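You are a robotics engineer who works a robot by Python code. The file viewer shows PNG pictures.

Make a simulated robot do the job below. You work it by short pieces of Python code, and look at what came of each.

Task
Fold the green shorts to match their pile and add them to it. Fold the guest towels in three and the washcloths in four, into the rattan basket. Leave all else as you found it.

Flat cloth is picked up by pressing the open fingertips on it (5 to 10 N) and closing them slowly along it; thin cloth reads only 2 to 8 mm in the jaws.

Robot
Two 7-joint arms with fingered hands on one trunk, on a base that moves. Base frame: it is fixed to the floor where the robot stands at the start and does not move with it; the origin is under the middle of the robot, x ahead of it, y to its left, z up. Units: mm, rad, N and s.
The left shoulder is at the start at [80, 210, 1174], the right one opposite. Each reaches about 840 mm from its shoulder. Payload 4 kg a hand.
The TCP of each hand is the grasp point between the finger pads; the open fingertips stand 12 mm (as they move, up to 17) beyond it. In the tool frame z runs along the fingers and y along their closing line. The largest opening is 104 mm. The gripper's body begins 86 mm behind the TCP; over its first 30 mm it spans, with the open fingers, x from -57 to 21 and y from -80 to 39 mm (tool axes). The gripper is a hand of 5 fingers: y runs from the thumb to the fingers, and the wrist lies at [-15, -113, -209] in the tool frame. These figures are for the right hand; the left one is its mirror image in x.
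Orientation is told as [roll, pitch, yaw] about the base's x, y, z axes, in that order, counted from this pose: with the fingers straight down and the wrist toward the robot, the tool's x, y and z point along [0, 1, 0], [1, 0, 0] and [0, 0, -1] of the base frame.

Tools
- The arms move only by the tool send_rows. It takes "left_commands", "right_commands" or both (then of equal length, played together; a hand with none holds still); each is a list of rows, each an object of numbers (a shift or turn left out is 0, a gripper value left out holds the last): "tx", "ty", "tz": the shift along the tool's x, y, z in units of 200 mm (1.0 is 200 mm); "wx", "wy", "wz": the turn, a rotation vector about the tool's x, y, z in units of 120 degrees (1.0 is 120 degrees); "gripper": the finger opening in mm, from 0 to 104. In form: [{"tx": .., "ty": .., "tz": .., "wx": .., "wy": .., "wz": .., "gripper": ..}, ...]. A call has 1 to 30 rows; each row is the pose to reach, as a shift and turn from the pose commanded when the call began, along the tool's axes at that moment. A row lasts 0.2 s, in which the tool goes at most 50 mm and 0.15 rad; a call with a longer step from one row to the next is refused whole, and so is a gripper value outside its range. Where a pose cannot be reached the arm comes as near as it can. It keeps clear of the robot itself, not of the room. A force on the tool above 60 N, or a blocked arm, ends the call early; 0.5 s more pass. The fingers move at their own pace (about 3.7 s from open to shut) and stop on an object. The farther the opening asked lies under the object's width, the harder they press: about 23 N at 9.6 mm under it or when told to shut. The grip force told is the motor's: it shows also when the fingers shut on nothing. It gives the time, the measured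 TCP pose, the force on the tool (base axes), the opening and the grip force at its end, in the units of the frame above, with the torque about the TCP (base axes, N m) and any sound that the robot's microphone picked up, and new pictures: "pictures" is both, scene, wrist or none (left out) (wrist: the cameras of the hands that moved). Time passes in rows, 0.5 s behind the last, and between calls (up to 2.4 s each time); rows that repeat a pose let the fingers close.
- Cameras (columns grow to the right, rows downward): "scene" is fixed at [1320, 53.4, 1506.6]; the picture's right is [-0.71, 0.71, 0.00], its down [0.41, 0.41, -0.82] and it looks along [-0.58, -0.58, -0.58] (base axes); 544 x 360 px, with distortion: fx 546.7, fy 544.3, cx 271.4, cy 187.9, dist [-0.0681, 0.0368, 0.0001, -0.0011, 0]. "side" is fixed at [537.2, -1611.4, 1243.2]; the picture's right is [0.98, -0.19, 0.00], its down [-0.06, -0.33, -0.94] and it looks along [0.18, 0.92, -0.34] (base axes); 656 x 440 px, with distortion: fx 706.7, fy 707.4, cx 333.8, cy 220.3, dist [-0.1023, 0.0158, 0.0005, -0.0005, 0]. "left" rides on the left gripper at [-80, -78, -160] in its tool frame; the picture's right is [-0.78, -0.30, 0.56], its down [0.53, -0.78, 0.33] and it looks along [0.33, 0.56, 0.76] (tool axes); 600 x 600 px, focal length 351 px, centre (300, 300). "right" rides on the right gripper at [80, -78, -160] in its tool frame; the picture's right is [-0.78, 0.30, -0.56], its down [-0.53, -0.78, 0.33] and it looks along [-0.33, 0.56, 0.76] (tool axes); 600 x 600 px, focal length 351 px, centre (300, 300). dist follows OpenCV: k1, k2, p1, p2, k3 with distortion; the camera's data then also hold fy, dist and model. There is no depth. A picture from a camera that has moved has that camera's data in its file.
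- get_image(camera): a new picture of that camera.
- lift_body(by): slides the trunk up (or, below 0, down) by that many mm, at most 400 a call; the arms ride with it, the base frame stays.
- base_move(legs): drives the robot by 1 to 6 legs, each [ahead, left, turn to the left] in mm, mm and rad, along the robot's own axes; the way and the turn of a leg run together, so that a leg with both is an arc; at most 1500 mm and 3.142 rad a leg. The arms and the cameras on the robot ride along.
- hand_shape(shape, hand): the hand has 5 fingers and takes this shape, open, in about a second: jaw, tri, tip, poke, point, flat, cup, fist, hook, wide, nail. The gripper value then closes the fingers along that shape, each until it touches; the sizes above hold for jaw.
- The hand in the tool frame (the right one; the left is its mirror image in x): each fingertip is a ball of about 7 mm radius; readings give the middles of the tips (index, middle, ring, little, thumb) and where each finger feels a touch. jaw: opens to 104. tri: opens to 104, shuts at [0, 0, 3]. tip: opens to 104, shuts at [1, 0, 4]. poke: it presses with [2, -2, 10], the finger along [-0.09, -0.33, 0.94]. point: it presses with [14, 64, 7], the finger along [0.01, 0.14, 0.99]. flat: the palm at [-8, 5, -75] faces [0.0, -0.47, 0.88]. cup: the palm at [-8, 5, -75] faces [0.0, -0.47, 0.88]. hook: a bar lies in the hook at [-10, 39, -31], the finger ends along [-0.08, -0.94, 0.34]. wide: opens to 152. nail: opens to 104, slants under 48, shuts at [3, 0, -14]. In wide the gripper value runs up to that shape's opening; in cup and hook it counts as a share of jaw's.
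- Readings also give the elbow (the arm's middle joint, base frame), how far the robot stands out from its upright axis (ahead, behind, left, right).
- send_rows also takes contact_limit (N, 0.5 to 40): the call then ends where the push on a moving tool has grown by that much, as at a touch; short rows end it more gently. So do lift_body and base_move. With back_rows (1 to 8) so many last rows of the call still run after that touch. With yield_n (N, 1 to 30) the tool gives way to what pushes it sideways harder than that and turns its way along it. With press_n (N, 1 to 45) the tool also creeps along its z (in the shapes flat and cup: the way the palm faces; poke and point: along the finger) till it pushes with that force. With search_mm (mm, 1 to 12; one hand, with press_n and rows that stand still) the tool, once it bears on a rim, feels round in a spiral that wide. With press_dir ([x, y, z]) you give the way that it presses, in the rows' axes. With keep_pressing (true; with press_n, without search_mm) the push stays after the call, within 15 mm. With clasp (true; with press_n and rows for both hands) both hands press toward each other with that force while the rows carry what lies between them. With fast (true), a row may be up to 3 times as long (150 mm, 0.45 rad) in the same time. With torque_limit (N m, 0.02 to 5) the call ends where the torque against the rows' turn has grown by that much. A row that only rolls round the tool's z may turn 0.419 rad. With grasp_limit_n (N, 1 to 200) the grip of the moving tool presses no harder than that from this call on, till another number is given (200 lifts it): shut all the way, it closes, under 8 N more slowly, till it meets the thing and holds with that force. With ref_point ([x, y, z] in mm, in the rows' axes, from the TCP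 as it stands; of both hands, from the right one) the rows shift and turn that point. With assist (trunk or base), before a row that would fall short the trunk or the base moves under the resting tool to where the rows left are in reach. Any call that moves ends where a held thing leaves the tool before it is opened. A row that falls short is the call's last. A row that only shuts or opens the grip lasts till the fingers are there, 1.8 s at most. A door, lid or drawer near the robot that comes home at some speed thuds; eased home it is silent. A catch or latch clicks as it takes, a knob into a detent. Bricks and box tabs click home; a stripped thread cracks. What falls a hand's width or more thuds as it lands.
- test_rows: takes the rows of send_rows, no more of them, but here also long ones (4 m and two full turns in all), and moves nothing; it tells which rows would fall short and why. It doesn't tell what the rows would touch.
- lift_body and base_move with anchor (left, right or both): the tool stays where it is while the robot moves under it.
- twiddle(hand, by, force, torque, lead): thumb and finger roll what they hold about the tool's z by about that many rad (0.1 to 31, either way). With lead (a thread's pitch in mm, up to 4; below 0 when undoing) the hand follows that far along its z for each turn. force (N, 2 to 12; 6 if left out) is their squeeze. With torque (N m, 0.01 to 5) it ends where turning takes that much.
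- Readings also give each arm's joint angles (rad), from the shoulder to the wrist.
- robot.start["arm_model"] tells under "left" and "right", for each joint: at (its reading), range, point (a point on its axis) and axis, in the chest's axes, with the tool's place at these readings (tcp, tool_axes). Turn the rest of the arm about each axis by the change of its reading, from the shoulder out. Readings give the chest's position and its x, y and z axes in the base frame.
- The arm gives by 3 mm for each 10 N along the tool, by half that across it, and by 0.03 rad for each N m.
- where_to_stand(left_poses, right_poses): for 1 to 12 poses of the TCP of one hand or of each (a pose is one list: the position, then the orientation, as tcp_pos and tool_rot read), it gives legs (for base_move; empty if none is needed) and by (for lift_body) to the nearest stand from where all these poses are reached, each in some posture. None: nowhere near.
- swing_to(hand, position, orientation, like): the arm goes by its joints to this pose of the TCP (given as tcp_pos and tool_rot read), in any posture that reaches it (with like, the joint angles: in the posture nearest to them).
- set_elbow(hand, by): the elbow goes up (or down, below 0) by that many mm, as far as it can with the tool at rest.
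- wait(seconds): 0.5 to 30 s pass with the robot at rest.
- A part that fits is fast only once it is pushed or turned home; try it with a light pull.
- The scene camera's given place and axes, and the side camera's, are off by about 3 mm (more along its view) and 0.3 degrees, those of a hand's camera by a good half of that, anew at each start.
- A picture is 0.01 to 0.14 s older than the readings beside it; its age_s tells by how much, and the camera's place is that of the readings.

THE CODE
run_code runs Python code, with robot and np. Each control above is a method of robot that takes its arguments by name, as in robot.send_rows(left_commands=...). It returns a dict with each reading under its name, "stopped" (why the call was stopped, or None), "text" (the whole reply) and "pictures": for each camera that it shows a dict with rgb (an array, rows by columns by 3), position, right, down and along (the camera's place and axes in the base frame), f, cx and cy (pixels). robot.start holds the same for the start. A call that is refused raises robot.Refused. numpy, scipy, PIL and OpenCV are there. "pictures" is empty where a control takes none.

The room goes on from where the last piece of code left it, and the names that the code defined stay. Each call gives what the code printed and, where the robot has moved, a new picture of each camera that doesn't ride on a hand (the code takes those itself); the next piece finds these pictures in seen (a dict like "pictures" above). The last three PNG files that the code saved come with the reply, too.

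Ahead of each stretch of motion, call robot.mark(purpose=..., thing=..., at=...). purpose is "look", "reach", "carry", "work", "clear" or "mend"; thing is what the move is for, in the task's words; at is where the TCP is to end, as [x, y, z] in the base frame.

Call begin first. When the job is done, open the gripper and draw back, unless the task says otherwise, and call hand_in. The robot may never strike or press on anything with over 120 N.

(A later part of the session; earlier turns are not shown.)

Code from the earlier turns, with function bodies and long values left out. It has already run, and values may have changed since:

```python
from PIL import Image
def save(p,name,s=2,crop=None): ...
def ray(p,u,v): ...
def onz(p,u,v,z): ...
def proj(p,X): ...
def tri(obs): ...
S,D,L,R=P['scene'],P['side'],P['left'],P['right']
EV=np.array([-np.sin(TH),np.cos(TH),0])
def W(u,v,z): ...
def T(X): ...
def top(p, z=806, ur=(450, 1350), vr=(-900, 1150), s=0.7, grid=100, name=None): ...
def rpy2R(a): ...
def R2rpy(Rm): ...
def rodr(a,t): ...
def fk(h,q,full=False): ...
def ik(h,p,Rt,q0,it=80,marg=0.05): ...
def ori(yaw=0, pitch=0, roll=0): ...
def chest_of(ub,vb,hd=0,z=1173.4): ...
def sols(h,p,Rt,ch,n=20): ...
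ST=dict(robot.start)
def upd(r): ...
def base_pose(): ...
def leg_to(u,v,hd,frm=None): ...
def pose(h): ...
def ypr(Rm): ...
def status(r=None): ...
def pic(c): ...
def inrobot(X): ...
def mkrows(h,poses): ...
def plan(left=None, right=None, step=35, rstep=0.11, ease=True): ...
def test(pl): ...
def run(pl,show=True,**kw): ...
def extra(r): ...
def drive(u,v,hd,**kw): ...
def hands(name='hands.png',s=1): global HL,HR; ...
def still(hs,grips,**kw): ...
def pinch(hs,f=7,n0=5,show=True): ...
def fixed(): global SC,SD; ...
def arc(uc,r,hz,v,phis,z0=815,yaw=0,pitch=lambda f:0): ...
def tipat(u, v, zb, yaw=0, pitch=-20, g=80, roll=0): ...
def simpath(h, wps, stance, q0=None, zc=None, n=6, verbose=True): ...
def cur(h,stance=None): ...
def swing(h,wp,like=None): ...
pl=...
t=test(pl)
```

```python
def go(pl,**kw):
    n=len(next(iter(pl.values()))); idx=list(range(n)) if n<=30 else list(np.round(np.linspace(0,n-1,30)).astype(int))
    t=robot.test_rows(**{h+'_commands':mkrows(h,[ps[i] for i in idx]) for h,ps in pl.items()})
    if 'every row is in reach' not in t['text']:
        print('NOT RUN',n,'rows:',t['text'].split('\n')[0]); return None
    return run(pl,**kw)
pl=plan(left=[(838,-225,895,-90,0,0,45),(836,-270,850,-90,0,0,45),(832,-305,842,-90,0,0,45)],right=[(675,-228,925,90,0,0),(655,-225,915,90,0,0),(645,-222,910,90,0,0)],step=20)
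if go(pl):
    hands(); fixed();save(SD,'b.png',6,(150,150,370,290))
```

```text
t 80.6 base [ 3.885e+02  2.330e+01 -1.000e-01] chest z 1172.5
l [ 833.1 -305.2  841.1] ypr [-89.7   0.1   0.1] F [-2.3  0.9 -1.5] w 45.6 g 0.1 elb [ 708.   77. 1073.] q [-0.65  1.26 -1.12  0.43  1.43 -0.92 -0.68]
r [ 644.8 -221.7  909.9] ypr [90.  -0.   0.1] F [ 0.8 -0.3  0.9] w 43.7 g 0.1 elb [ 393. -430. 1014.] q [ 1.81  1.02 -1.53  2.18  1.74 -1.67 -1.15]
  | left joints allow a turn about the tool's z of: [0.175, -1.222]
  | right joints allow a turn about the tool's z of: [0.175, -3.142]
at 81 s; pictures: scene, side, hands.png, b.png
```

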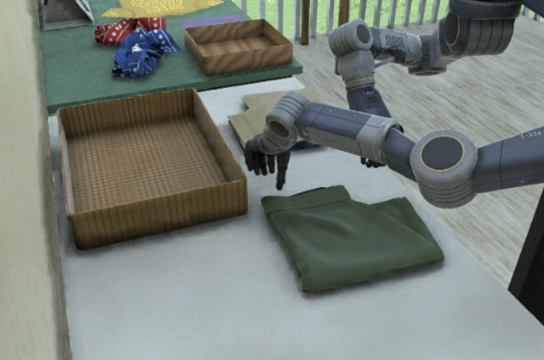

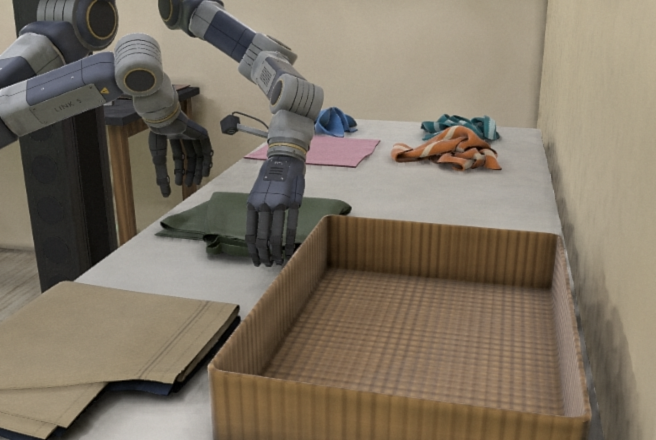

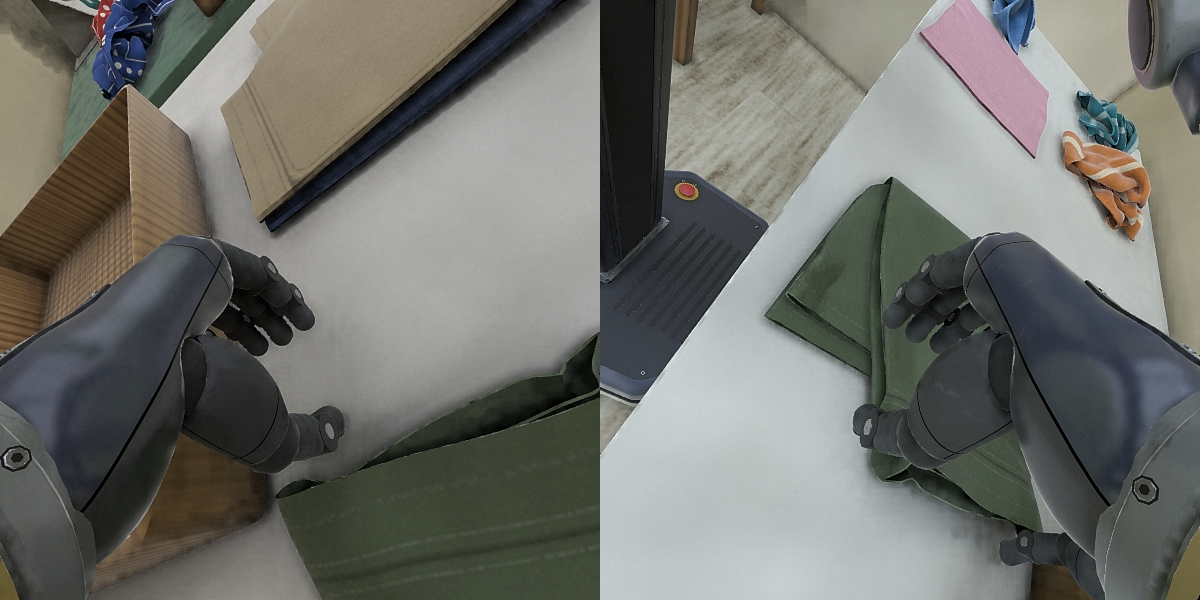

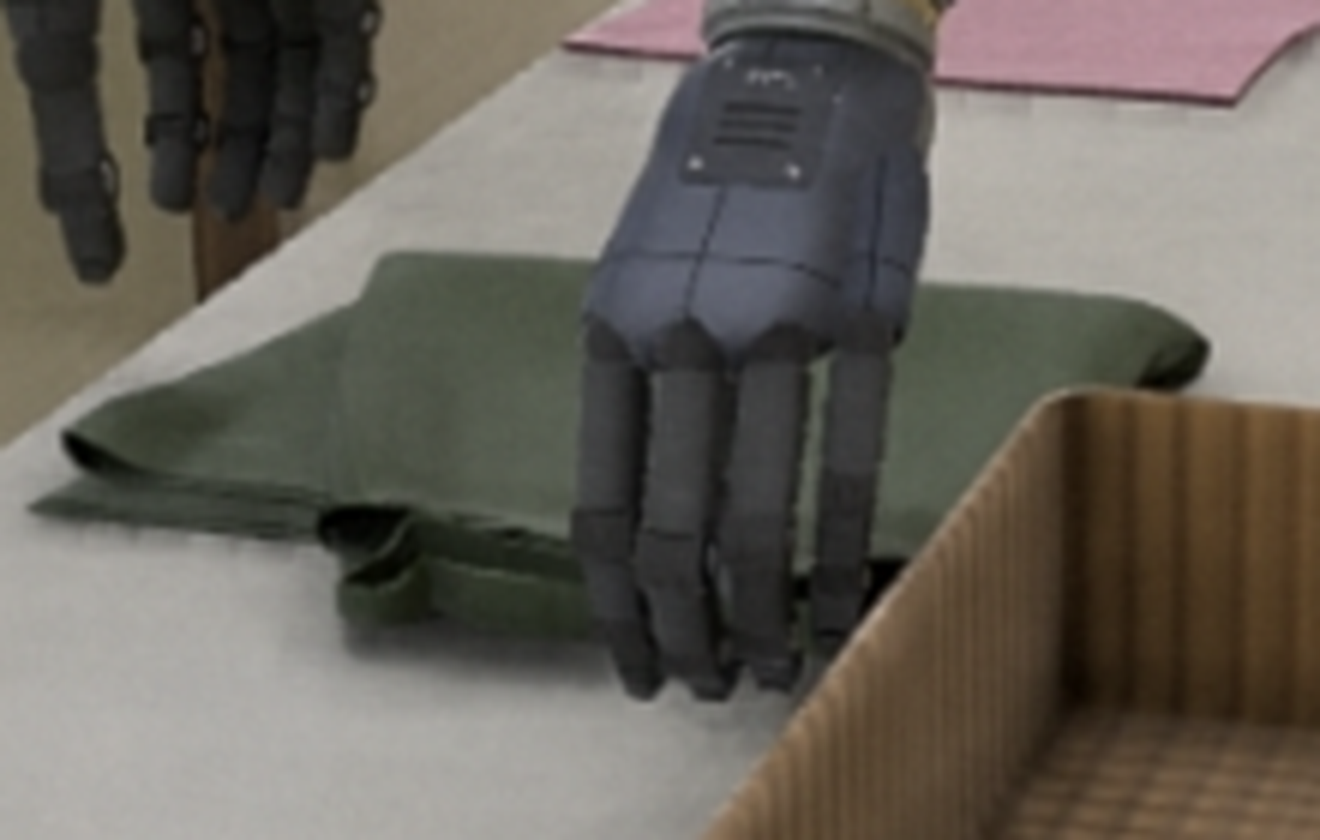

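```python
Image.fromarray(np.hstack([top(SC,822,(560,950),(-300,100),1.7,50),top(HR,822,(560,950),(-300,100),1.7,50)])).save('t1.png')
def best(h,wp,stance,zc,side=None,n=25):
    s=sols(h,W(*wp[:3]),ori(*wp[3:6]),chest_of(*stance,z=zc),n)
    s=[x for x in s if x[0][2]<0 and x[0][5]<0] if side!='any' else s
    return max(s,key=lambda x:x[2]) if s else None
for st in[(380,300,-50),(400,380,-65),(330,380,-60),(400,450,-75)]:
    for h,wp in(('left',(860,0,815,-95,0,0)),('right',(650,0,815,-80,0,0))):
        for z in(815,1150):
            b=best(h,wp[:2]+(z,)+wp[3:],st,1310,n=14)
            print(st,h,z,None if b is None else (b[0].round(2),b[1].round(),round(b[2],2)))
```

```text
(380, 300, -50) left 815 (array([ 0.86,  0.77, -1.52,  1.12,  1.2 , -0.73, -0.64]), array([ 801.,  392., 1094.]), np.float64(1.01))
(380, 300, -50) left 1150 (array([ 0.73,  1.17, -0.9 ,  1.56,  1.22, -1.55, -0.21]), array([ 863.,  352., 1180.]), np.float64(0.46))
(380, 300, -50) right 815 (array([-0.51,  0.24, -0.47,  1.33, -0.54, -1.5 ,  1.53]), array([ 317.,   78., 1015.]), np.float64(0.51))
(380, 300, -50) right 1150 (array([ 1.72, -0.99, -2.42,  1.77, -1.35, -1.85,  0.5 ]), array([ 470.,  244., 1133.]), np.float64(0.14))
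(400, 380, -65) left 815 (array([ 0.67,  0.4 , -0.56,  1.15,  0.67, -1.02, -0.83]), array([ 719.,  363., 1027.]), np.float64(0.99))
(400, 380, -65) left 1150 (array([ 0.47,  0.91, -0.24,  1.6 ,  0.67, -1.9 , -0.38]), array([ 805.,  263., 1112.]), np.float64(0.11))
(400, 380, -65) right 815 (array([-0.75,  0.36, -0.13,  1.15, -0.56, -1.26,  1.25]), array([ 325.,  185., 1023.]), np.float64(0.74))
(400, 380, -65) right 1150 (array([-0.04,  1.65, -1.47,  1.59,  1.02, -1.85,  1.78]), array([ 364.,  -54., 1332.]), np.float64(0.16))
(330, 380, -60) left 815 (array([ 0.74,  0.77, -1.1 ,  0.82,  1.19, -0.81, -0.86]), array([ 750.,  373., 1088.]), np.float64(0.78))
(330, 380, -60) left 1150 (array([ 0.95,  1.64, -1.49,  1.29,  1.8 , -1.05, -0.3 ]), array([ 852.,  409., 1329.]), np.float64(0.52))
(330, 380, -60) right 815 (array([-0.59,  0.57, -0.47,  0.9 , -0.4 , -1.29,  1.44]), array([ 317.,  134., 1049.]), np.float64(0.72))
(330, 380, -60) right 1150 (array([-0.24,  2.09, -2.1 ,  1.36,  1.58, -1.38,  1.87]), array([ 353.,   13., 1469.]), np.float64(0.07))
(400, 450, -75) left 815 (array([ 0.64,  0.46, -0.36,  1.04,  0.62, -1.  , -0.84]), array([ 720.,  363., 1033.]), np.float64(1.01))
(400, 450, -75) left 1150 (array([ 0.52,  0.95, -0.14,  1.49,  0.56, -1.87, -0.43]), array([ 789.,  266., 1119.]), np.float64(0.14))
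(400, 450, -75) right 815 (array([-0.64,  0.61, -0.39,  0.83, -0.38, -1.11,  1.21]), array([ 336.,  217., 1054.]), np.float64(0.8))
(400, 450, -75) right 1150 (array([-0.23,  1.38, -1.13,  1.31,  0.58, -1.83,  1.31]), array([ 342.,   54., 1246.]), np.float64(0.17))
at 81 s; pictures: t1.png
```

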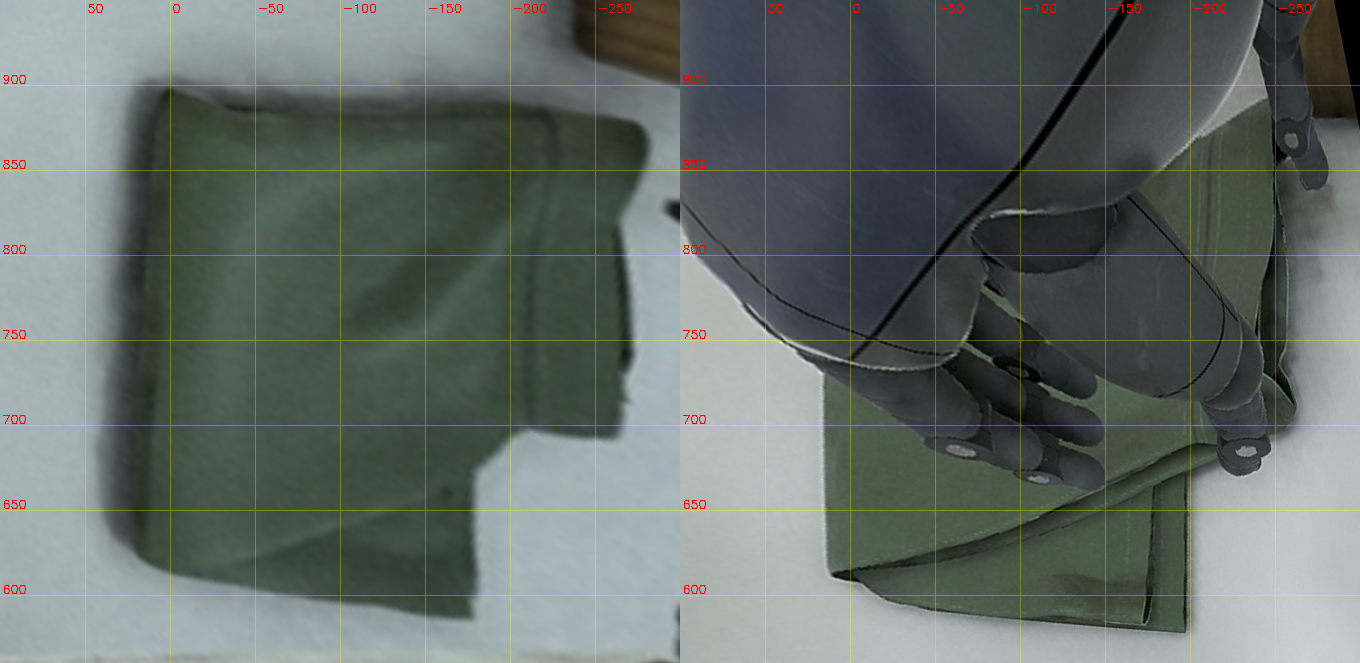

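```python
print('legs on floor',T(onz(HR,84,63,0)).round(),T(onz(HR,160,13,0)).round())
print('bench corner',[T(onz(SD,199,88,z)).round() for z in(750,850,900)],[T(onz(SD,40,108,z)).round() for z in(750,850,900)])
def rel(wp,stance):
    # where a pose wanted from 'stance' lies with the robot as it stands now
    u,v,hd=base_pose(); a=np.radians(hd-stance[2]); d=np.array([wp[0]-stance[0],wp[1]-stance[1]])
    d=np.array([np.cos(a)*d[0]-np.sin(a)*d[1],np.sin(a)*d[0]+np.cos(a)*d[1]])
    return (u+d[0],v+d[1],wp[2],wp[3]+hd-stance[2])+tuple(wp[4:])
st=(400,390,-68)
lw=rel((858,-5,930,-92,0,0,70),st); rw=rel((655,-5,930,-85,0,0,70),st); print(np.round(lw),np.round(rw))
pl=plan(left=[(825,-290,900,-90,0,0,60),(860,0,950,-65,0,0,70),lw],right=[(650,-220,915,85,0,0,60),(720,-130,930,45,0,0,70),rw],step=42,rstep=0.13)
test(pl)
```

```text
legs on floor [-53. 795.   0.] [ -59. 1317.    0.]
bench corner [array([-168., 1669.,  750.]), array([ 102., 1080.,  850.]), array([237., 785., 900.])] [array([-590., 1102.,  750.]), array([-235.,  628.,  850.]), array([-57., 391., 900.])]
[927. 299. 930. -24.   0.   0.  70.] [850. 111. 930. -17.   0.   0.  70.]
20 rows: every row is in reach
left fingertips at the last pose, as now bent (base frame): [[983.0, -145.0, 927.0], [995.0, -133.0, 927.0], [1008.0, -123.0, 931.0], [1022.0, -114.0, 943.0], [949.0, -96.0, 928.0]]
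right fingertips at the last pose, as now bent (base frame): [[844.0, -271.0, 925.0], [833.0, -284.0, 925.0], [822.0, -297.0, 929.0], [813.0, -309.0, 941.0], [795.0, -235.0, 926.0]]
at 81 s; pictures: scene, side
```

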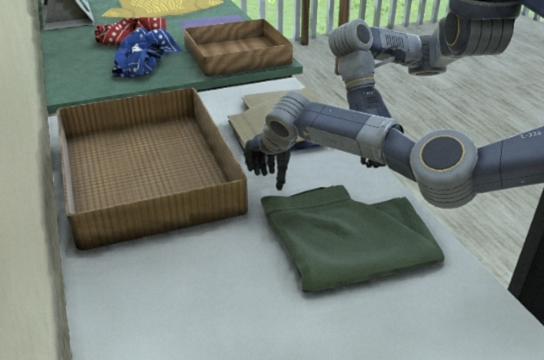

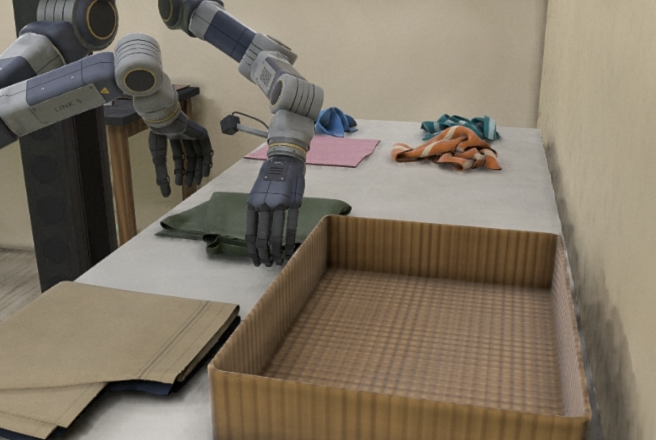

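```python
robot.mark(purpose='reach',thing='green shorts (fold edge)',at=list(W(858,-10,815)))
r=run(pl)
drive(*st); hands()
```

```text
t 85.7 base [ 3.885e+02  2.330e+01 -1.000e-01] chest z 1173.2
l [928.6 298.8 931. ] ypr [-24.3   0.1  -0.2] F [-2.7  2.4 -1.2] w 68.2 g 0.2 elb [ 576.  474. 1026.] q [ 1.09  1.08 -1.2   1.64  1.11 -1.29 -0.06]
r [850.3 111.8 929. ] ypr [-17.   -0.1  -0.1] F [-0.4  0.6 -1.1] w 70.6 g 0.0 elb [ 734. -150. 1030.] q [-0.2   1.1  -1.15  1.5   0.35 -1.98  1.54]
  | left joints allow a turn about the tool's z of: [2.618, -3.142]
  | right joints allow a turn about the tool's z of: [1.745, -3.491]
t 89.2 base [400.5 388.6 -67.3] chest z 1173.2
l [859.2  -1.4 931.1] ypr [-91.7  -0.   -0.1] F [-0.   2.2 -0.5] w 68.2 g 0.0 elb [ 886.  392. 1026.] q [ 1.09  1.08 -1.2   1.64  1.11 -1.29 -0.06]
r [656.   -1.2 928.6] ypr [-84.4  -0.1   0. ] F [-0.1 -0.2 -0.7] w 70.6 g 0.1 elb [ 370.    6. 1029.] q [-0.2   1.1  -1.15  1.5   0.34 -1.98  1.54]
  | cut short: leg 1
at 89 s; pictures: scene, side, hands.png
```

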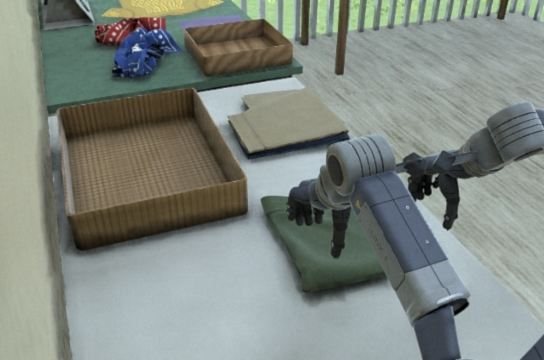

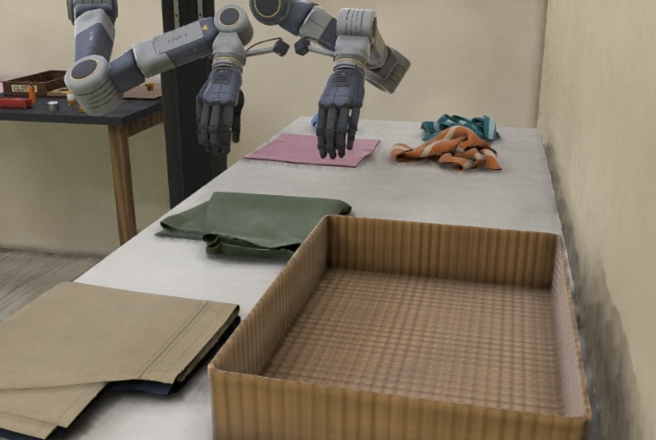

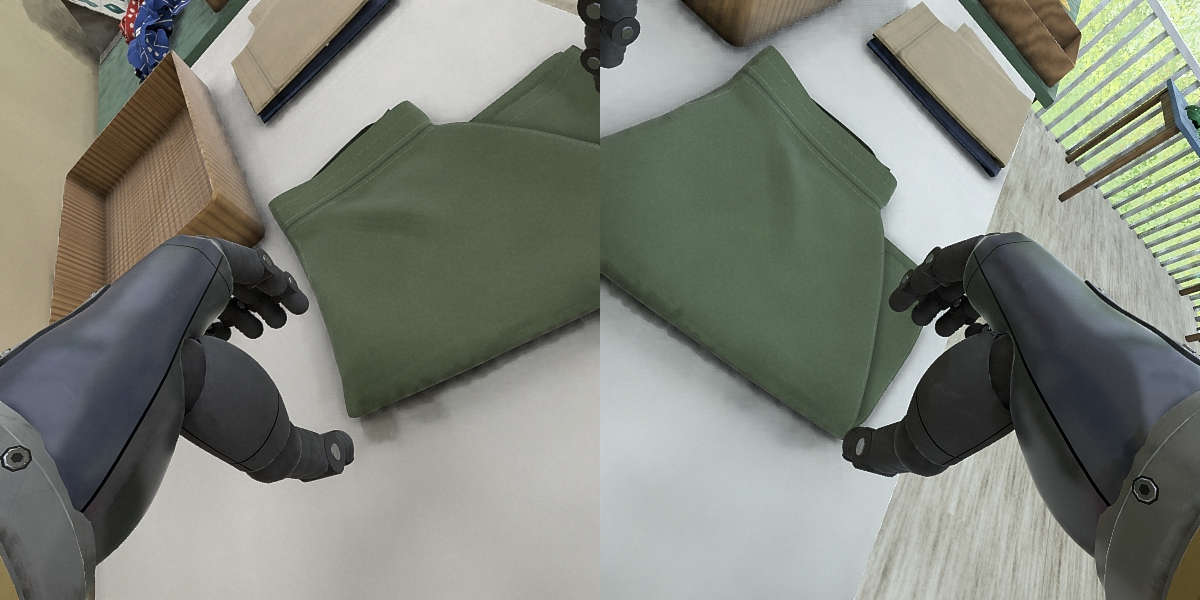

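```python
print(ST['text'][-600:]); print(ST['stopped'])
Image.fromarray(np.hstack([top(HL,820,(560,950),(-300,100),1.7,50),top(HR,820,(560,950),(-300,100),1.7,50)])).save('t1.png')
fixed()
print(T(tri([(HL,351,417),(SC,305,292)])[0]),T(tri([(HR,245,438),(SC,444,262)])[0]))
print(T(tri([(HL,271,205),(HR,170,45)])[0]),T(tri([(HL,408,100),(HR,296,180)])[0]))
print('pile',T(tri([(HL,258,113),(HR,274,34)])[0]),T(tri([(HL,232,63),(HR,323,2)])[0]),T(tri([(HR,404,167),(SC,348,130)])[0]))
```

```text
ent: [-0.06, 0.09, -0.04]
right_gripper_width: 70.6
right_grasp_force: 0.1
right_shape: jaw
right_fingertips: [[5.4, 42.4, 4.0], [-10.8, 42.0, 3.5], [-27.7, 41.9, 0.0], [-41.5, 41.5, -12.0], [0.0, -43.5, 3.6]]
right_joint angles: [-0.199, 1.098, -1.147, 1.501, 0.344, -1.979, 1.541]
right_elbow: [338.0, -150.0, 1029.0]
trunk travel left (down, up): [-548.0, 292.0]
robot x, y, heading: [526.6, 184.8, -1.607]
stands out: [610.0, 270.0, 520.0, 280.0]
chest position: [526.1, 182.1, 1173.2]
chest axes: [[-0.0354, -0.9994, -0.0029], [0.9994, -0.0354, -0.0006], [0.0005, -0.0029, 1.0]]
cut short: leg 1
None
[893.45199103   2.4899254  818.8       ] [613.39059187  13.53631414 807.2       ]
[ 869.67999856 -228.81258728  852.6       ] [ 705.55539635 -211.67447339  853.9       ]
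pile [ 837.94597899 -428.10250675  832.5       ] [ 835.70659771 -611.1201703   834.6       ] [ 570.94320645 -476.78720098  819.4       ]
at 89 s; pictures: t1.png
```

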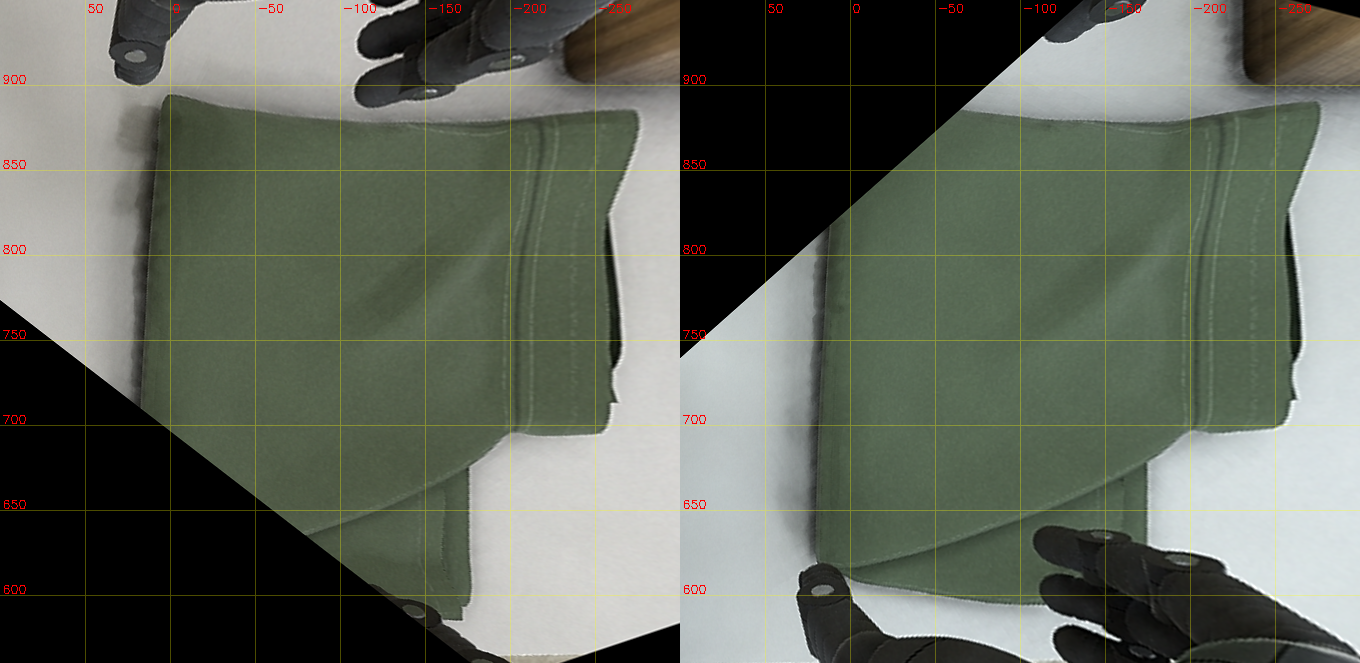

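```python
if go(plan(left=[(849,-12,870,-93,6,0,52),(849,-14,824,-93,6,0,52)],right=[(657,-2,870,-88,6,0,52),(657,-4,824,-88,6,0,52)],step=25)):
    hands('h0.png',0.8)
    pinch(['left','right'],f=9)
    hands()
```

```text
t 90.7 base [400.6 388.8 -67.3] chest z 1173.3
l [849.1 -13.3 823.9] ypr [-93.2   6.2   0.1] F [-0.2  0.5  0.2] w 52.3 g 0.1 elb [837. 416. 962.] q [ 1.18  0.8  -1.35  1.56  0.96 -0.98 -0.26]
r [657.   -2.8 823.4] ypr [-87.8   5.9  -0.2] F [-0.4  0.4  1.8] w 51.5 g 0.1 elb [355.  28. 988.] q [-0.21  0.92 -1.33  1.37  0.14 -1.8   1.72]
  | left joints allow a turn about the tool's z of: [2.618, -2.094]
  | right joints allow a turn about the tool's z of: [1.745, -4.014]
pressed [([849.6, -14.8, 814.8], 10.0), ([656.8, -3.9, 816.5], 4.3)] None
t 96.3 base [400.6 388.8 -67.3] chest z 1173.4
l [848.7 -17.2 815. ] ypr [-93.2   7.2   0.2] F [-0.7 -1.4  8.6] w 16.0 g 22.8 elb [832. 415. 957.] q [ 1.17  0.78 -1.35  1.54  0.96 -0.95 -0.28]
r [658.   -6.9 817.3] ypr [-87.8   6.7   0.1] F [ 0.9 -1.5  9.9] w 20.7 g 22.7 elb [354.  30. 985.] q [-0.21  0.91 -1.33  1.35  0.12 -1.78  1.72]
  | left_mean force: [-1.2, -0.04, 8.75]
  | right_mean force: [-0.67, -0.62, 8.62]
  | left joints allow a turn about the tool's z of: [2.618, -2.269]
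  | right joints allow a turn about the tool's z of: [1.745, -3.84]
at 96 s; pictures: scene, side, h0.png, hands.png
```

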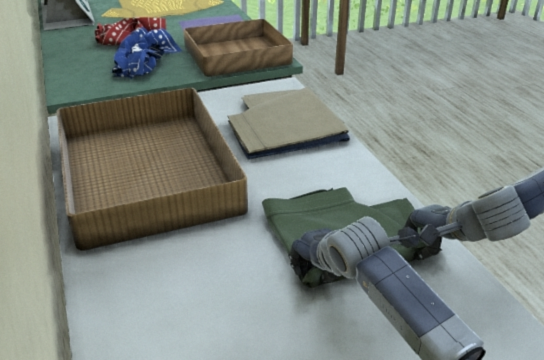

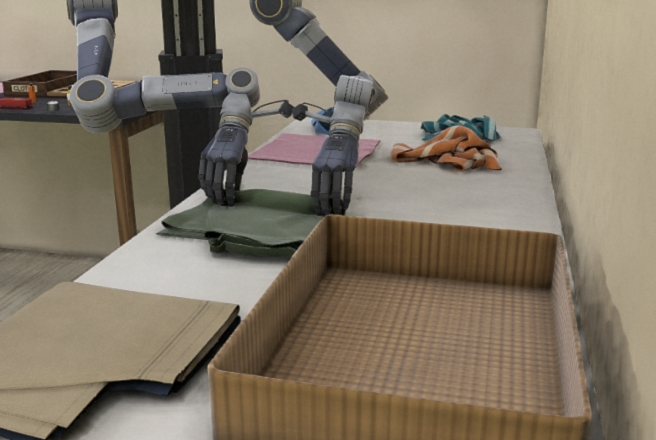

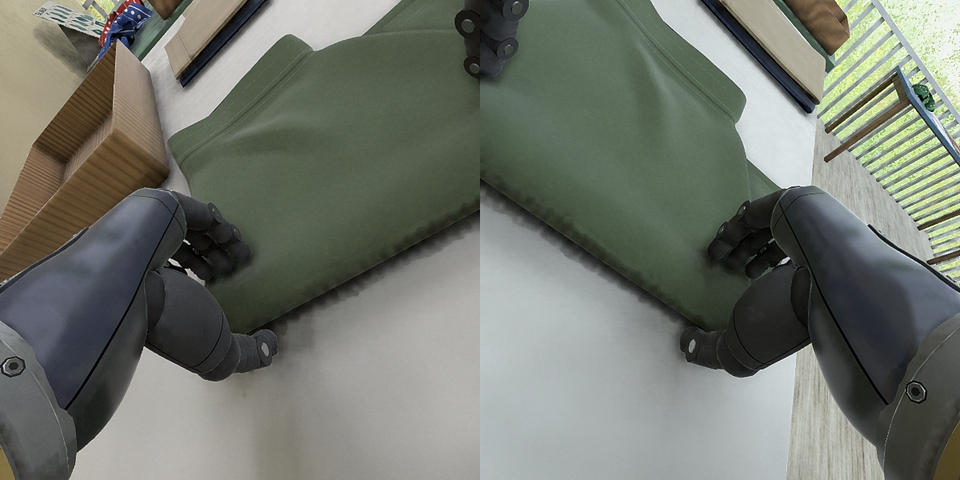

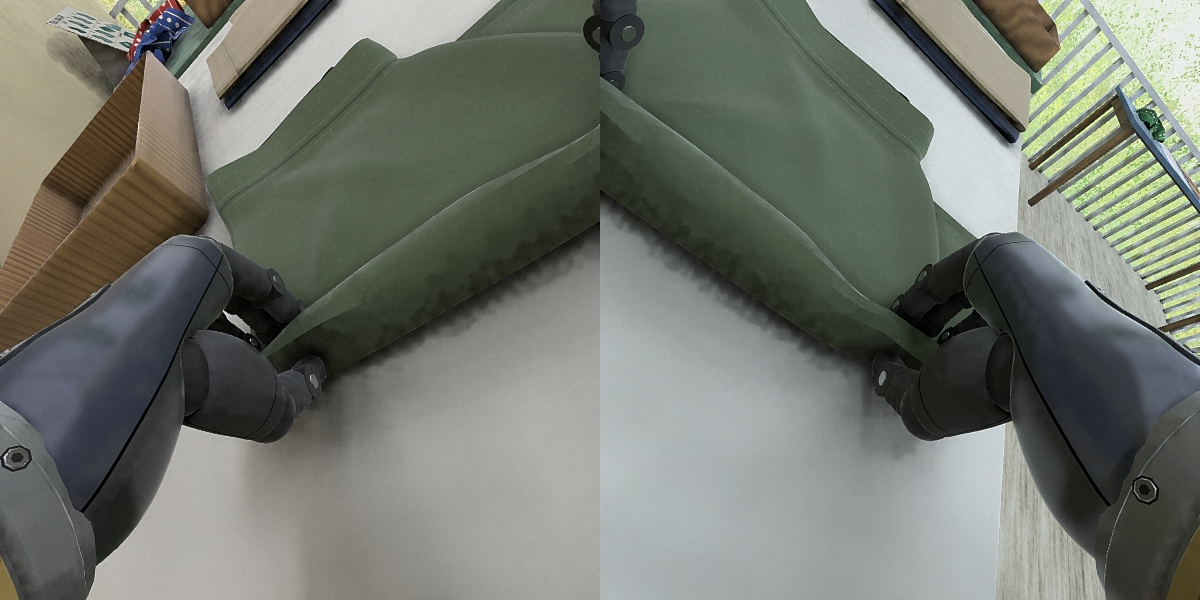

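```python
robot.mark(purpose='carry',thing='green shorts (onto their pile)',at=list(W(610,-490,860)))
r=go(plan(left=[(849,-25,880,-93,6,0)],right=[(657,-15,880,-88,6,0)],step=20))
if min(ST['left_gripper_width'],ST['right_gripper_width'])>7:
    r=upd(robot.lift_body(by=275)); status(r); extra(r)
hands(s=0.8)
```

```text
t 97.9 base [400.6 388.8 -67.3] chest z 1173.2
l [849.8 -24.3 873.8] ypr [-92.8   5.   -0.3] F [-0.3  1.2 -1.9] w 10.9 g 22.9 elb [857. 395. 984.] q [ 1.09  0.91 -1.25  1.59  1.   -1.11 -0.16]
r [656.7 -13.8 875.5] ypr [-88.1   5.2  -0.2] F [ 0.7  0.1 -1. ] w 14.4 g 23.0 elb [ 361.   17. 1007.] q [-0.2   1.   -1.25  1.43  0.2  -1.9   1.64]
  | left joints allow a turn about the tool's z of: [2.618, -3.142]
  | right joints allow a turn about the tool's z of: [1.571, -4.189]
t 101.6 base [400.6 388.8 -67.3] chest z 1448.6
l [ 849.6  -24.6 1147.3] ypr [-92.8   4.9  -0.3] F [ 1.   1.7 -4.6] w 10.5 g 23.4 elb [ 859.  396. 1262.] q [ 1.09  0.92 -1.27  1.59  1.   -1.09 -0.15]
r [ 656.5  -13.7 1149.3] ypr [-88.2   5.2  -0.3] F [0.1 0.3 0. ] w 13.3 g 23.0 elb [ 361.   17. 1282.] q [-0.2   1.   -1.25  1.43  0.2  -1.89  1.65]
at 102 s; pictures: scene, side, hands.png
```

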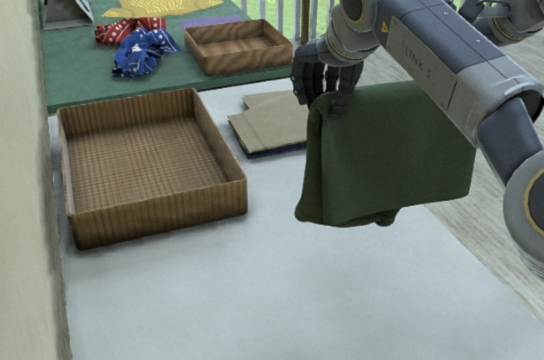

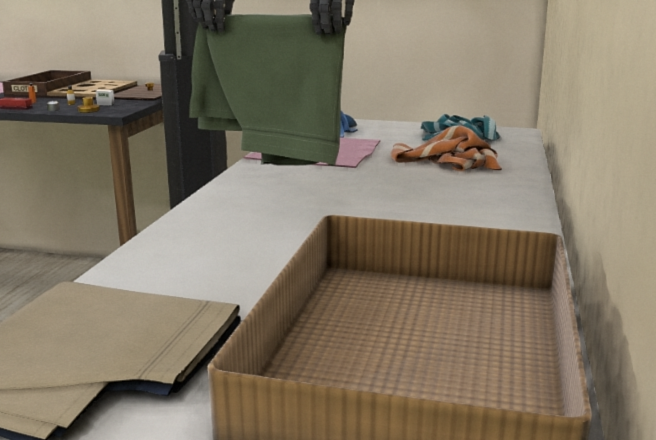

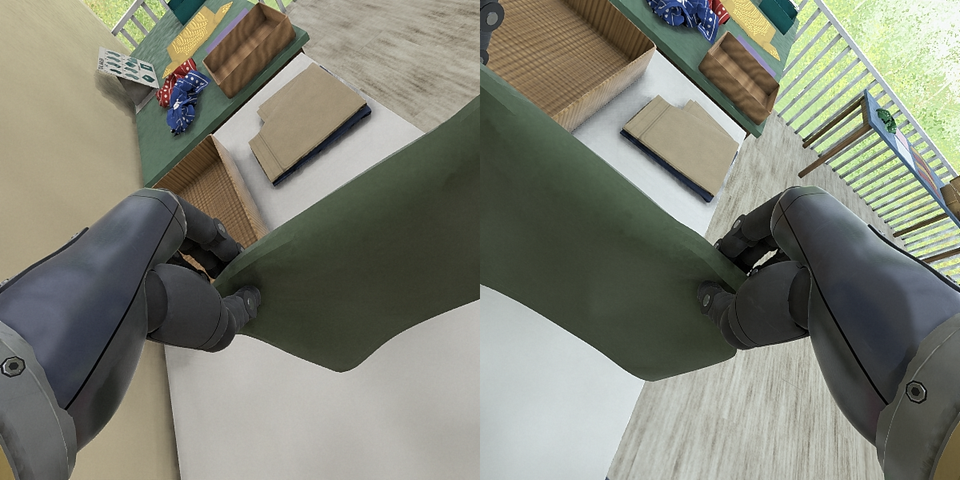

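```python
fixed()
def onplane(p,u,v,n,x0):
    o,d=ray(p,u,v); return o+d*((x0-o)@n)/(d@n)
for px in[(337,163),(242,148),(263,164),(197,128),(345,20),(197,17)]:
    print(px,T(onplane(SD,*px,EV,W(750,-25,1000))).round())
print(T(tri([(SC,297,214),(SD,336,163)])[0]),tri([(SC,297,214),(SD,336,163)])[1])
Image.fromarray(np.hstack([top(HL,830,(520,900),(-820,-380),1.55,50),top(HR,830,(520,900),(-820,-380),1.55,50)])).save('t1.png')
```

```text
(337, 163) [872. -25. 910.]
(242, 148) [689. -25. 927.]
(263, 164) [729. -25. 899.]
(197, 128) [599. -25. 961.]
(345, 20) [ 886.  -25. 1164.]
(197, 17) [ 612.  -25. 1166.]
[880.64957415 -77.56273303 925.4       ] [2.4, 2.4]
at 104 s; pictures: t1.png
```

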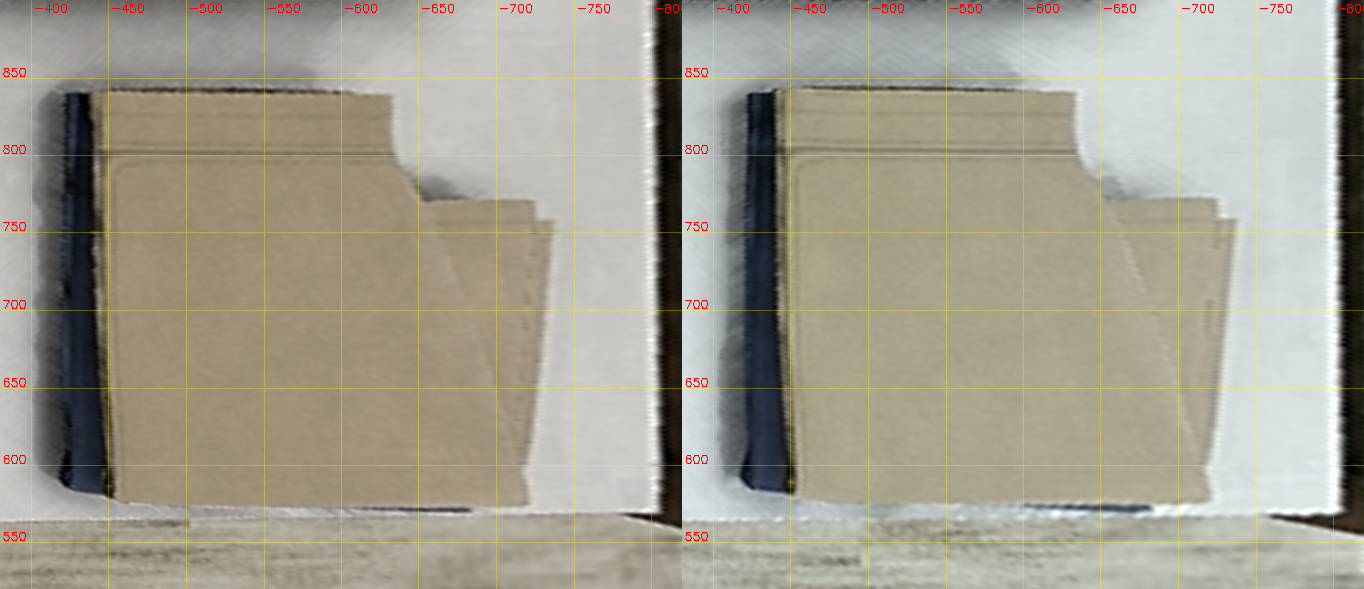

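```python
st=(140,-578,0)
LAY=[(800,1056,15),(765,1010,22),(715,955,30),(665,900,40),(622,864,48),(598,848,52)]
ql=simpath('left',[cur('left',st),(790,-482,1148,0,12,0)],st,zc=1448)[-1][0]; qr=simpath('right',[cur('right',st),(790,-675,1148,4,12,0)],st,zc=1448)[-1][0]
simpath('left',[(790,-482,1068,0,12,0)]+[(u,-482,z,0,p,0) for u,z,p in LAY],st,q0=ql,zc=1368)
simpath('right',[(790,-675,1068,4,12,0)]+[(u,-675,z,4,p,0) for u,z,p in LAY],st,q0=qr,zc=1368)
print(T(onz(S,340,73,0)).round(),T(onz(S,305,44,0)).round())
drive(*st)
r=go(plan(left=[(790,-482,1148,0,12,0)],right=[(790,-675,1148,4,12,0)],step=25,rstep=0.07))
hands(s=0.8)
```

```text
l [ 790. -482. 1148.    0.   12.    0.] err 0.0 0.0 q [ 0.4   0.94 -1.17  1.34  0.25 -1.12  0.84] elb [ 430. -257. 1265.] marg 0.89 6
r [ 790. -675. 1148.    4.   12.    0.] err 0.1 0.0 q [ 0.48  1.06 -1.36  1.35  0.41 -1.02  0.88] elb [ 439. -925. 1299.] marg 0.99 6
l [ 800. -482. 1056.    0.   15.    0.] err 0.0 0.0 q [ 0.4   0.91 -1.19  1.31  0.18 -1.04  0.87] elb [ 425. -259. 1178.] marg 0.97 6
l [ 765. -482. 1010.    0.   22.    0.] err 0.0 0.0 q [ 0.53  0.68 -1.31  1.42 -0.16 -0.92  1.01] elb [ 369. -256. 1132.] marg 1.09 6
l [ 715. -482.  955.    0.   30.    0.] err 0.0 0.0 q [ 0.79  0.35 -1.47  1.44 -0.68 -0.7   1.2 ] elb [ 276. -280. 1086.] marg 1.08 1
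l [ 665. -482.  900.    0.   40.    0.] err 0.0 0.0 q [ 1.35  0.22 -2.06  1.3  -1.48 -0.64  1.89] elb [ 218. -289. 1077.] marg 0.5 3
l [ 622. -482.  864.    0.   48.    0.] err 0.0 0.0 q [ 1.29  0.28 -2.29  1.1  -1.71 -0.96  2.3 ] elb [ 230. -272. 1083.] marg 0.27 3
l [ 598. -482.  848.    0.   52.    0.] err 0.2 0.001 q [ 1.27  0.25 -2.36  0.97 -1.78 -1.12  2.43] elb [ 232. -278. 1081.] marg 0.2 3
r [ 800. -675. 1056.    4.   15.    0.] err 0.0 0.0 q [ 0.48  1.02 -1.38  1.32  0.32 -0.94  0.92] elb [ 434. -922. 1210.] marg 1.06 6
r [ 765. -675. 1010.    4.   22.    0.] err 0.0 0.0 q [ 0.61  0.8  -1.49  1.43 -0.06 -0.85  1.08] elb [ 382. -927. 1160.] marg 1.08 3
r [ 715. -675.  955.    4.   30.    0.] err 0.0 0.0 q [ 0.87  0.49 -1.66  1.45 -0.61 -0.67  1.28] elb [ 294. -908. 1104.] marg 0.91 3
r [ 665. -675.  900.    4.   40.    0.] err 0.0 0.0 q [ 1.3   0.31 -2.08  1.31 -1.45 -0.61  1.95] elb [ 229. -889. 1086.] marg 0.48 3
r [ 622. -675.  864.    4.   48.    0.] err 0.0 0.0 q [ 1.27  0.34 -2.32  1.11 -1.72 -0.93  2.36] elb [ 238. -899. 1091.] marg 0.25 3
r [ 598. -675.  848.    4.   52.    0.] err 0.2 0.001 q [ 1.25  0.31 -2.4   0.99 -1.79 -1.09  2.49] elb [ 239. -892. 1088.] marg 0.17 3
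[ -471. -2512.     0.] [ -464. -3104.     0.]
t 110.0 base [ 1.467e+02 -5.810e+02  3.000e-01] chest z 1448.0
l [ 700.6 -321.5 1147.9] ypr [-25.    4.9  -0.3] F [-1.6  2.  -2.2] w 10.1 g 23.1 elb [ 315. -153. 1261.] q [ 1.09  0.92 -1.27  1.59  1.   -1.1  -0.15]
r [ 617.5 -495.9 1149.4] ypr [-20.4   5.2  -0.2] F [-1.4 -0.2 -0.2] w 10.9 g 22.9 elb [ 478. -757. 1282.] q [-0.2   1.   -1.25  1.43  0.2  -1.9   1.65]
  | cut short: leg 1
t 113.7 base [ 1.467e+02 -5.813e+02  3.000e-01] chest z 1447.7
l [ 788.9 -482.  1148.1] ypr [ 0.1 12.   0.1] F [-1.   0.1 -2.6] w 10.1 g 23.0 elb [ 428. -258. 1257.] q [ 0.42  0.91 -1.16  1.4   0.22 -1.16  0.82]
r [ 789.8 -674.9 1147.7] ypr [ 4.1 12.1  0.1] F [-1.4  0.6 -0.8] w 10.9 g 23.1 elb [ 443. -933. 1291.] q [ 0.52  1.03 -1.37  1.42  0.37 -1.06  0.9 ]
  | left joints allow a turn about the tool's z of: [2.094, -1.92]
  | right joints allow a turn about the tool's z of: [2.094, -2.094]
at 114 s; pictures: scene, side, hands.png
```

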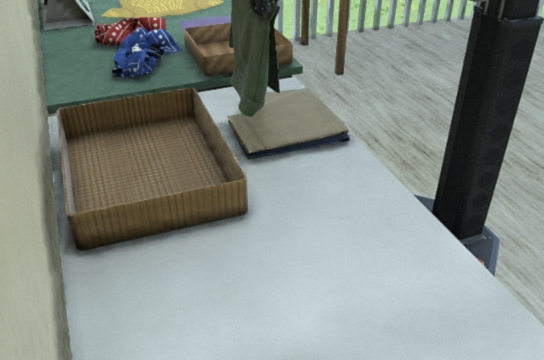

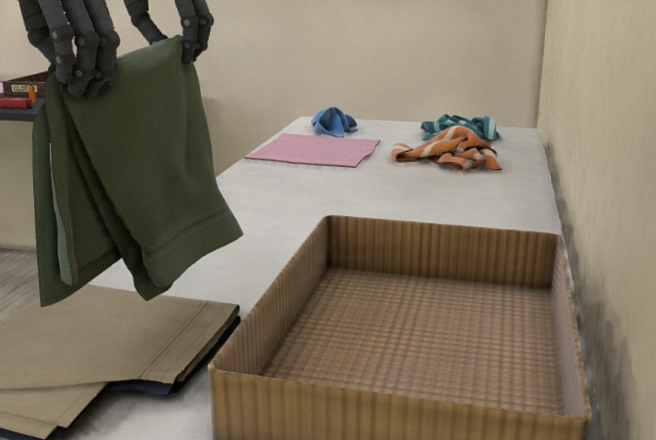

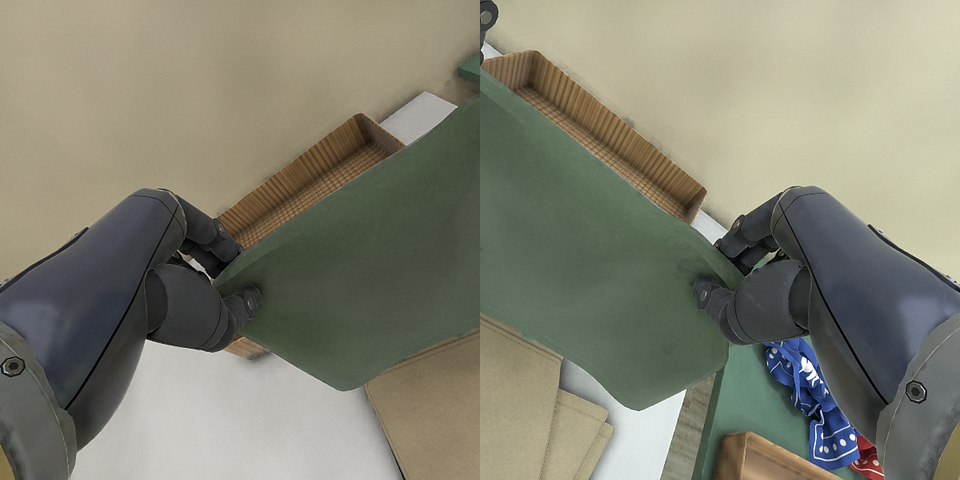

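```python
fixed(); save(SC,'a.png',6,(200,0,370,170))
for px,v in[((242,234),-450),((147,299),-645),((42,305),-750),((70,283),-750)]:
    print(px,T(onplane(SD,*px,EV,W(750,v,1000))).round())
print(T(tri([(HL,433,488),(HR,2,372)])[0]))
print(T(tri([(SD,42,305),(HR,198,511)])[0]),tri([(SD,42,305),(HR,198,511)])[1])
```

```text
(242, 234) [ 850. -450.  926.]
(147, 299) [ 819. -645.  923.]
(42, 305) [ 771. -750.  960.]
(70, 283) [ 805. -750.  986.]
[ 620.87912574 -633.49330795 1493.1       ]
[ 756.38848096 -729.8388561   948.5       ] [0.9, 0.9]
at 115 s; pictures: a.png
```

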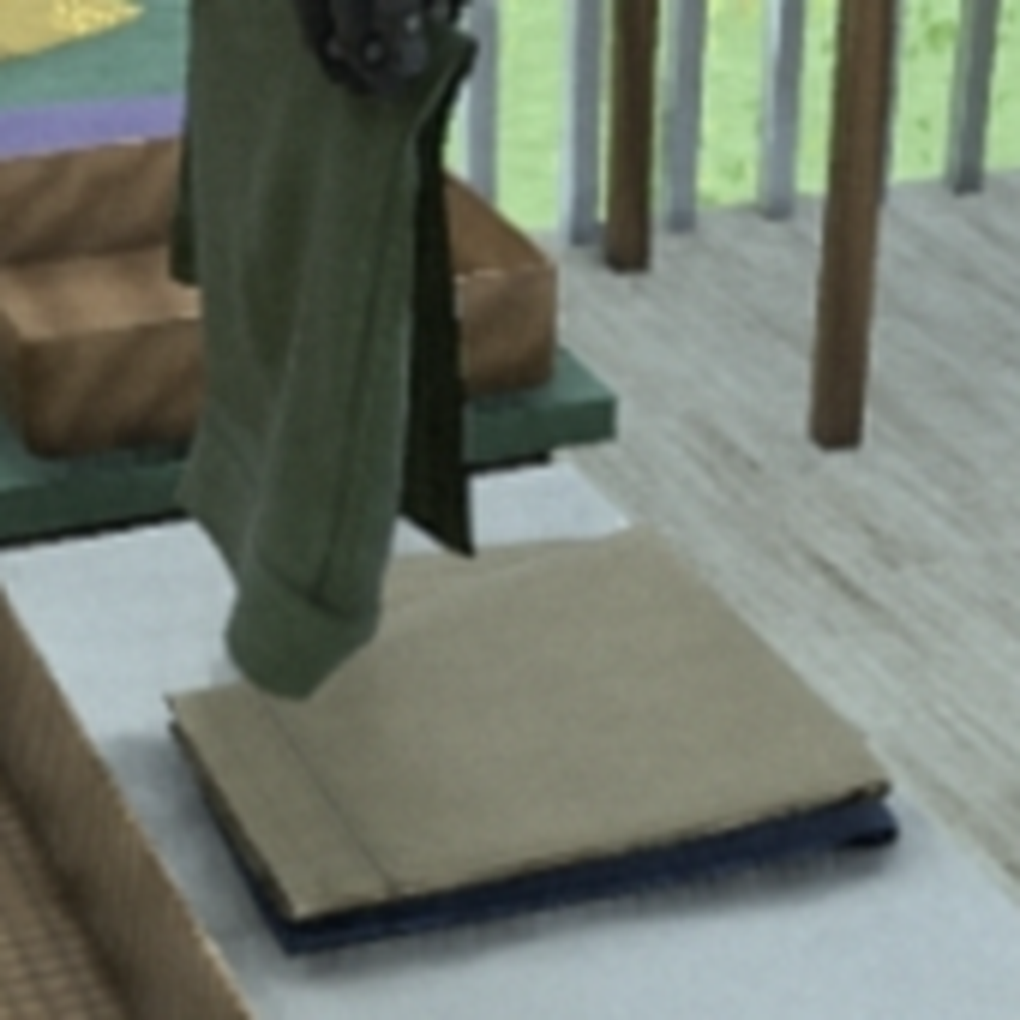

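```python
r=upd(robot.lift_body(by=-75))
LAY=[(802,1055,14),(778,1015,20),(724,958,28),(668,902,38),(630,872,45)]
r=go(plan(left=[(u,-482,z,0,p,0) for u,z,p in LAY],right=[(u,-675,z,4,p,0) for u,z,p in LAY],step=22))
hands(s=0.8); fixed(); save(SC,'a.png',5,(200,30,420,190))
```

```text
t 120.9 base [ 1.467e+02 -5.812e+02  3.000e-01] chest z 1372.8
l [ 630.  -481.7  871.3] ypr [-0.2 44.8 -0.1] F [ 0.8  2.6 -0.7] w 10.1 g 22.7 elb [ 238. -264. 1092.] q [ 1.31  0.32 -2.33  1.18 -1.61 -0.91  2.22]
r [ 629.2 -675.1  872.3] ypr [ 4.1 44.9 -0.1] F [ 0.  -1.  -1.2] w 10.5 g 22.5 elb [ 255. -914. 1100.] q [ 1.26  0.39 -2.35  1.2  -1.57 -0.92  2.25]
  | left joints allow a turn about the tool's z of: [5.585, -2.793]
  | right joints allow a turn about the tool's z of: [2.967, -5.411]
at 121 s; pictures: scene, side, hands.png, a.png
```

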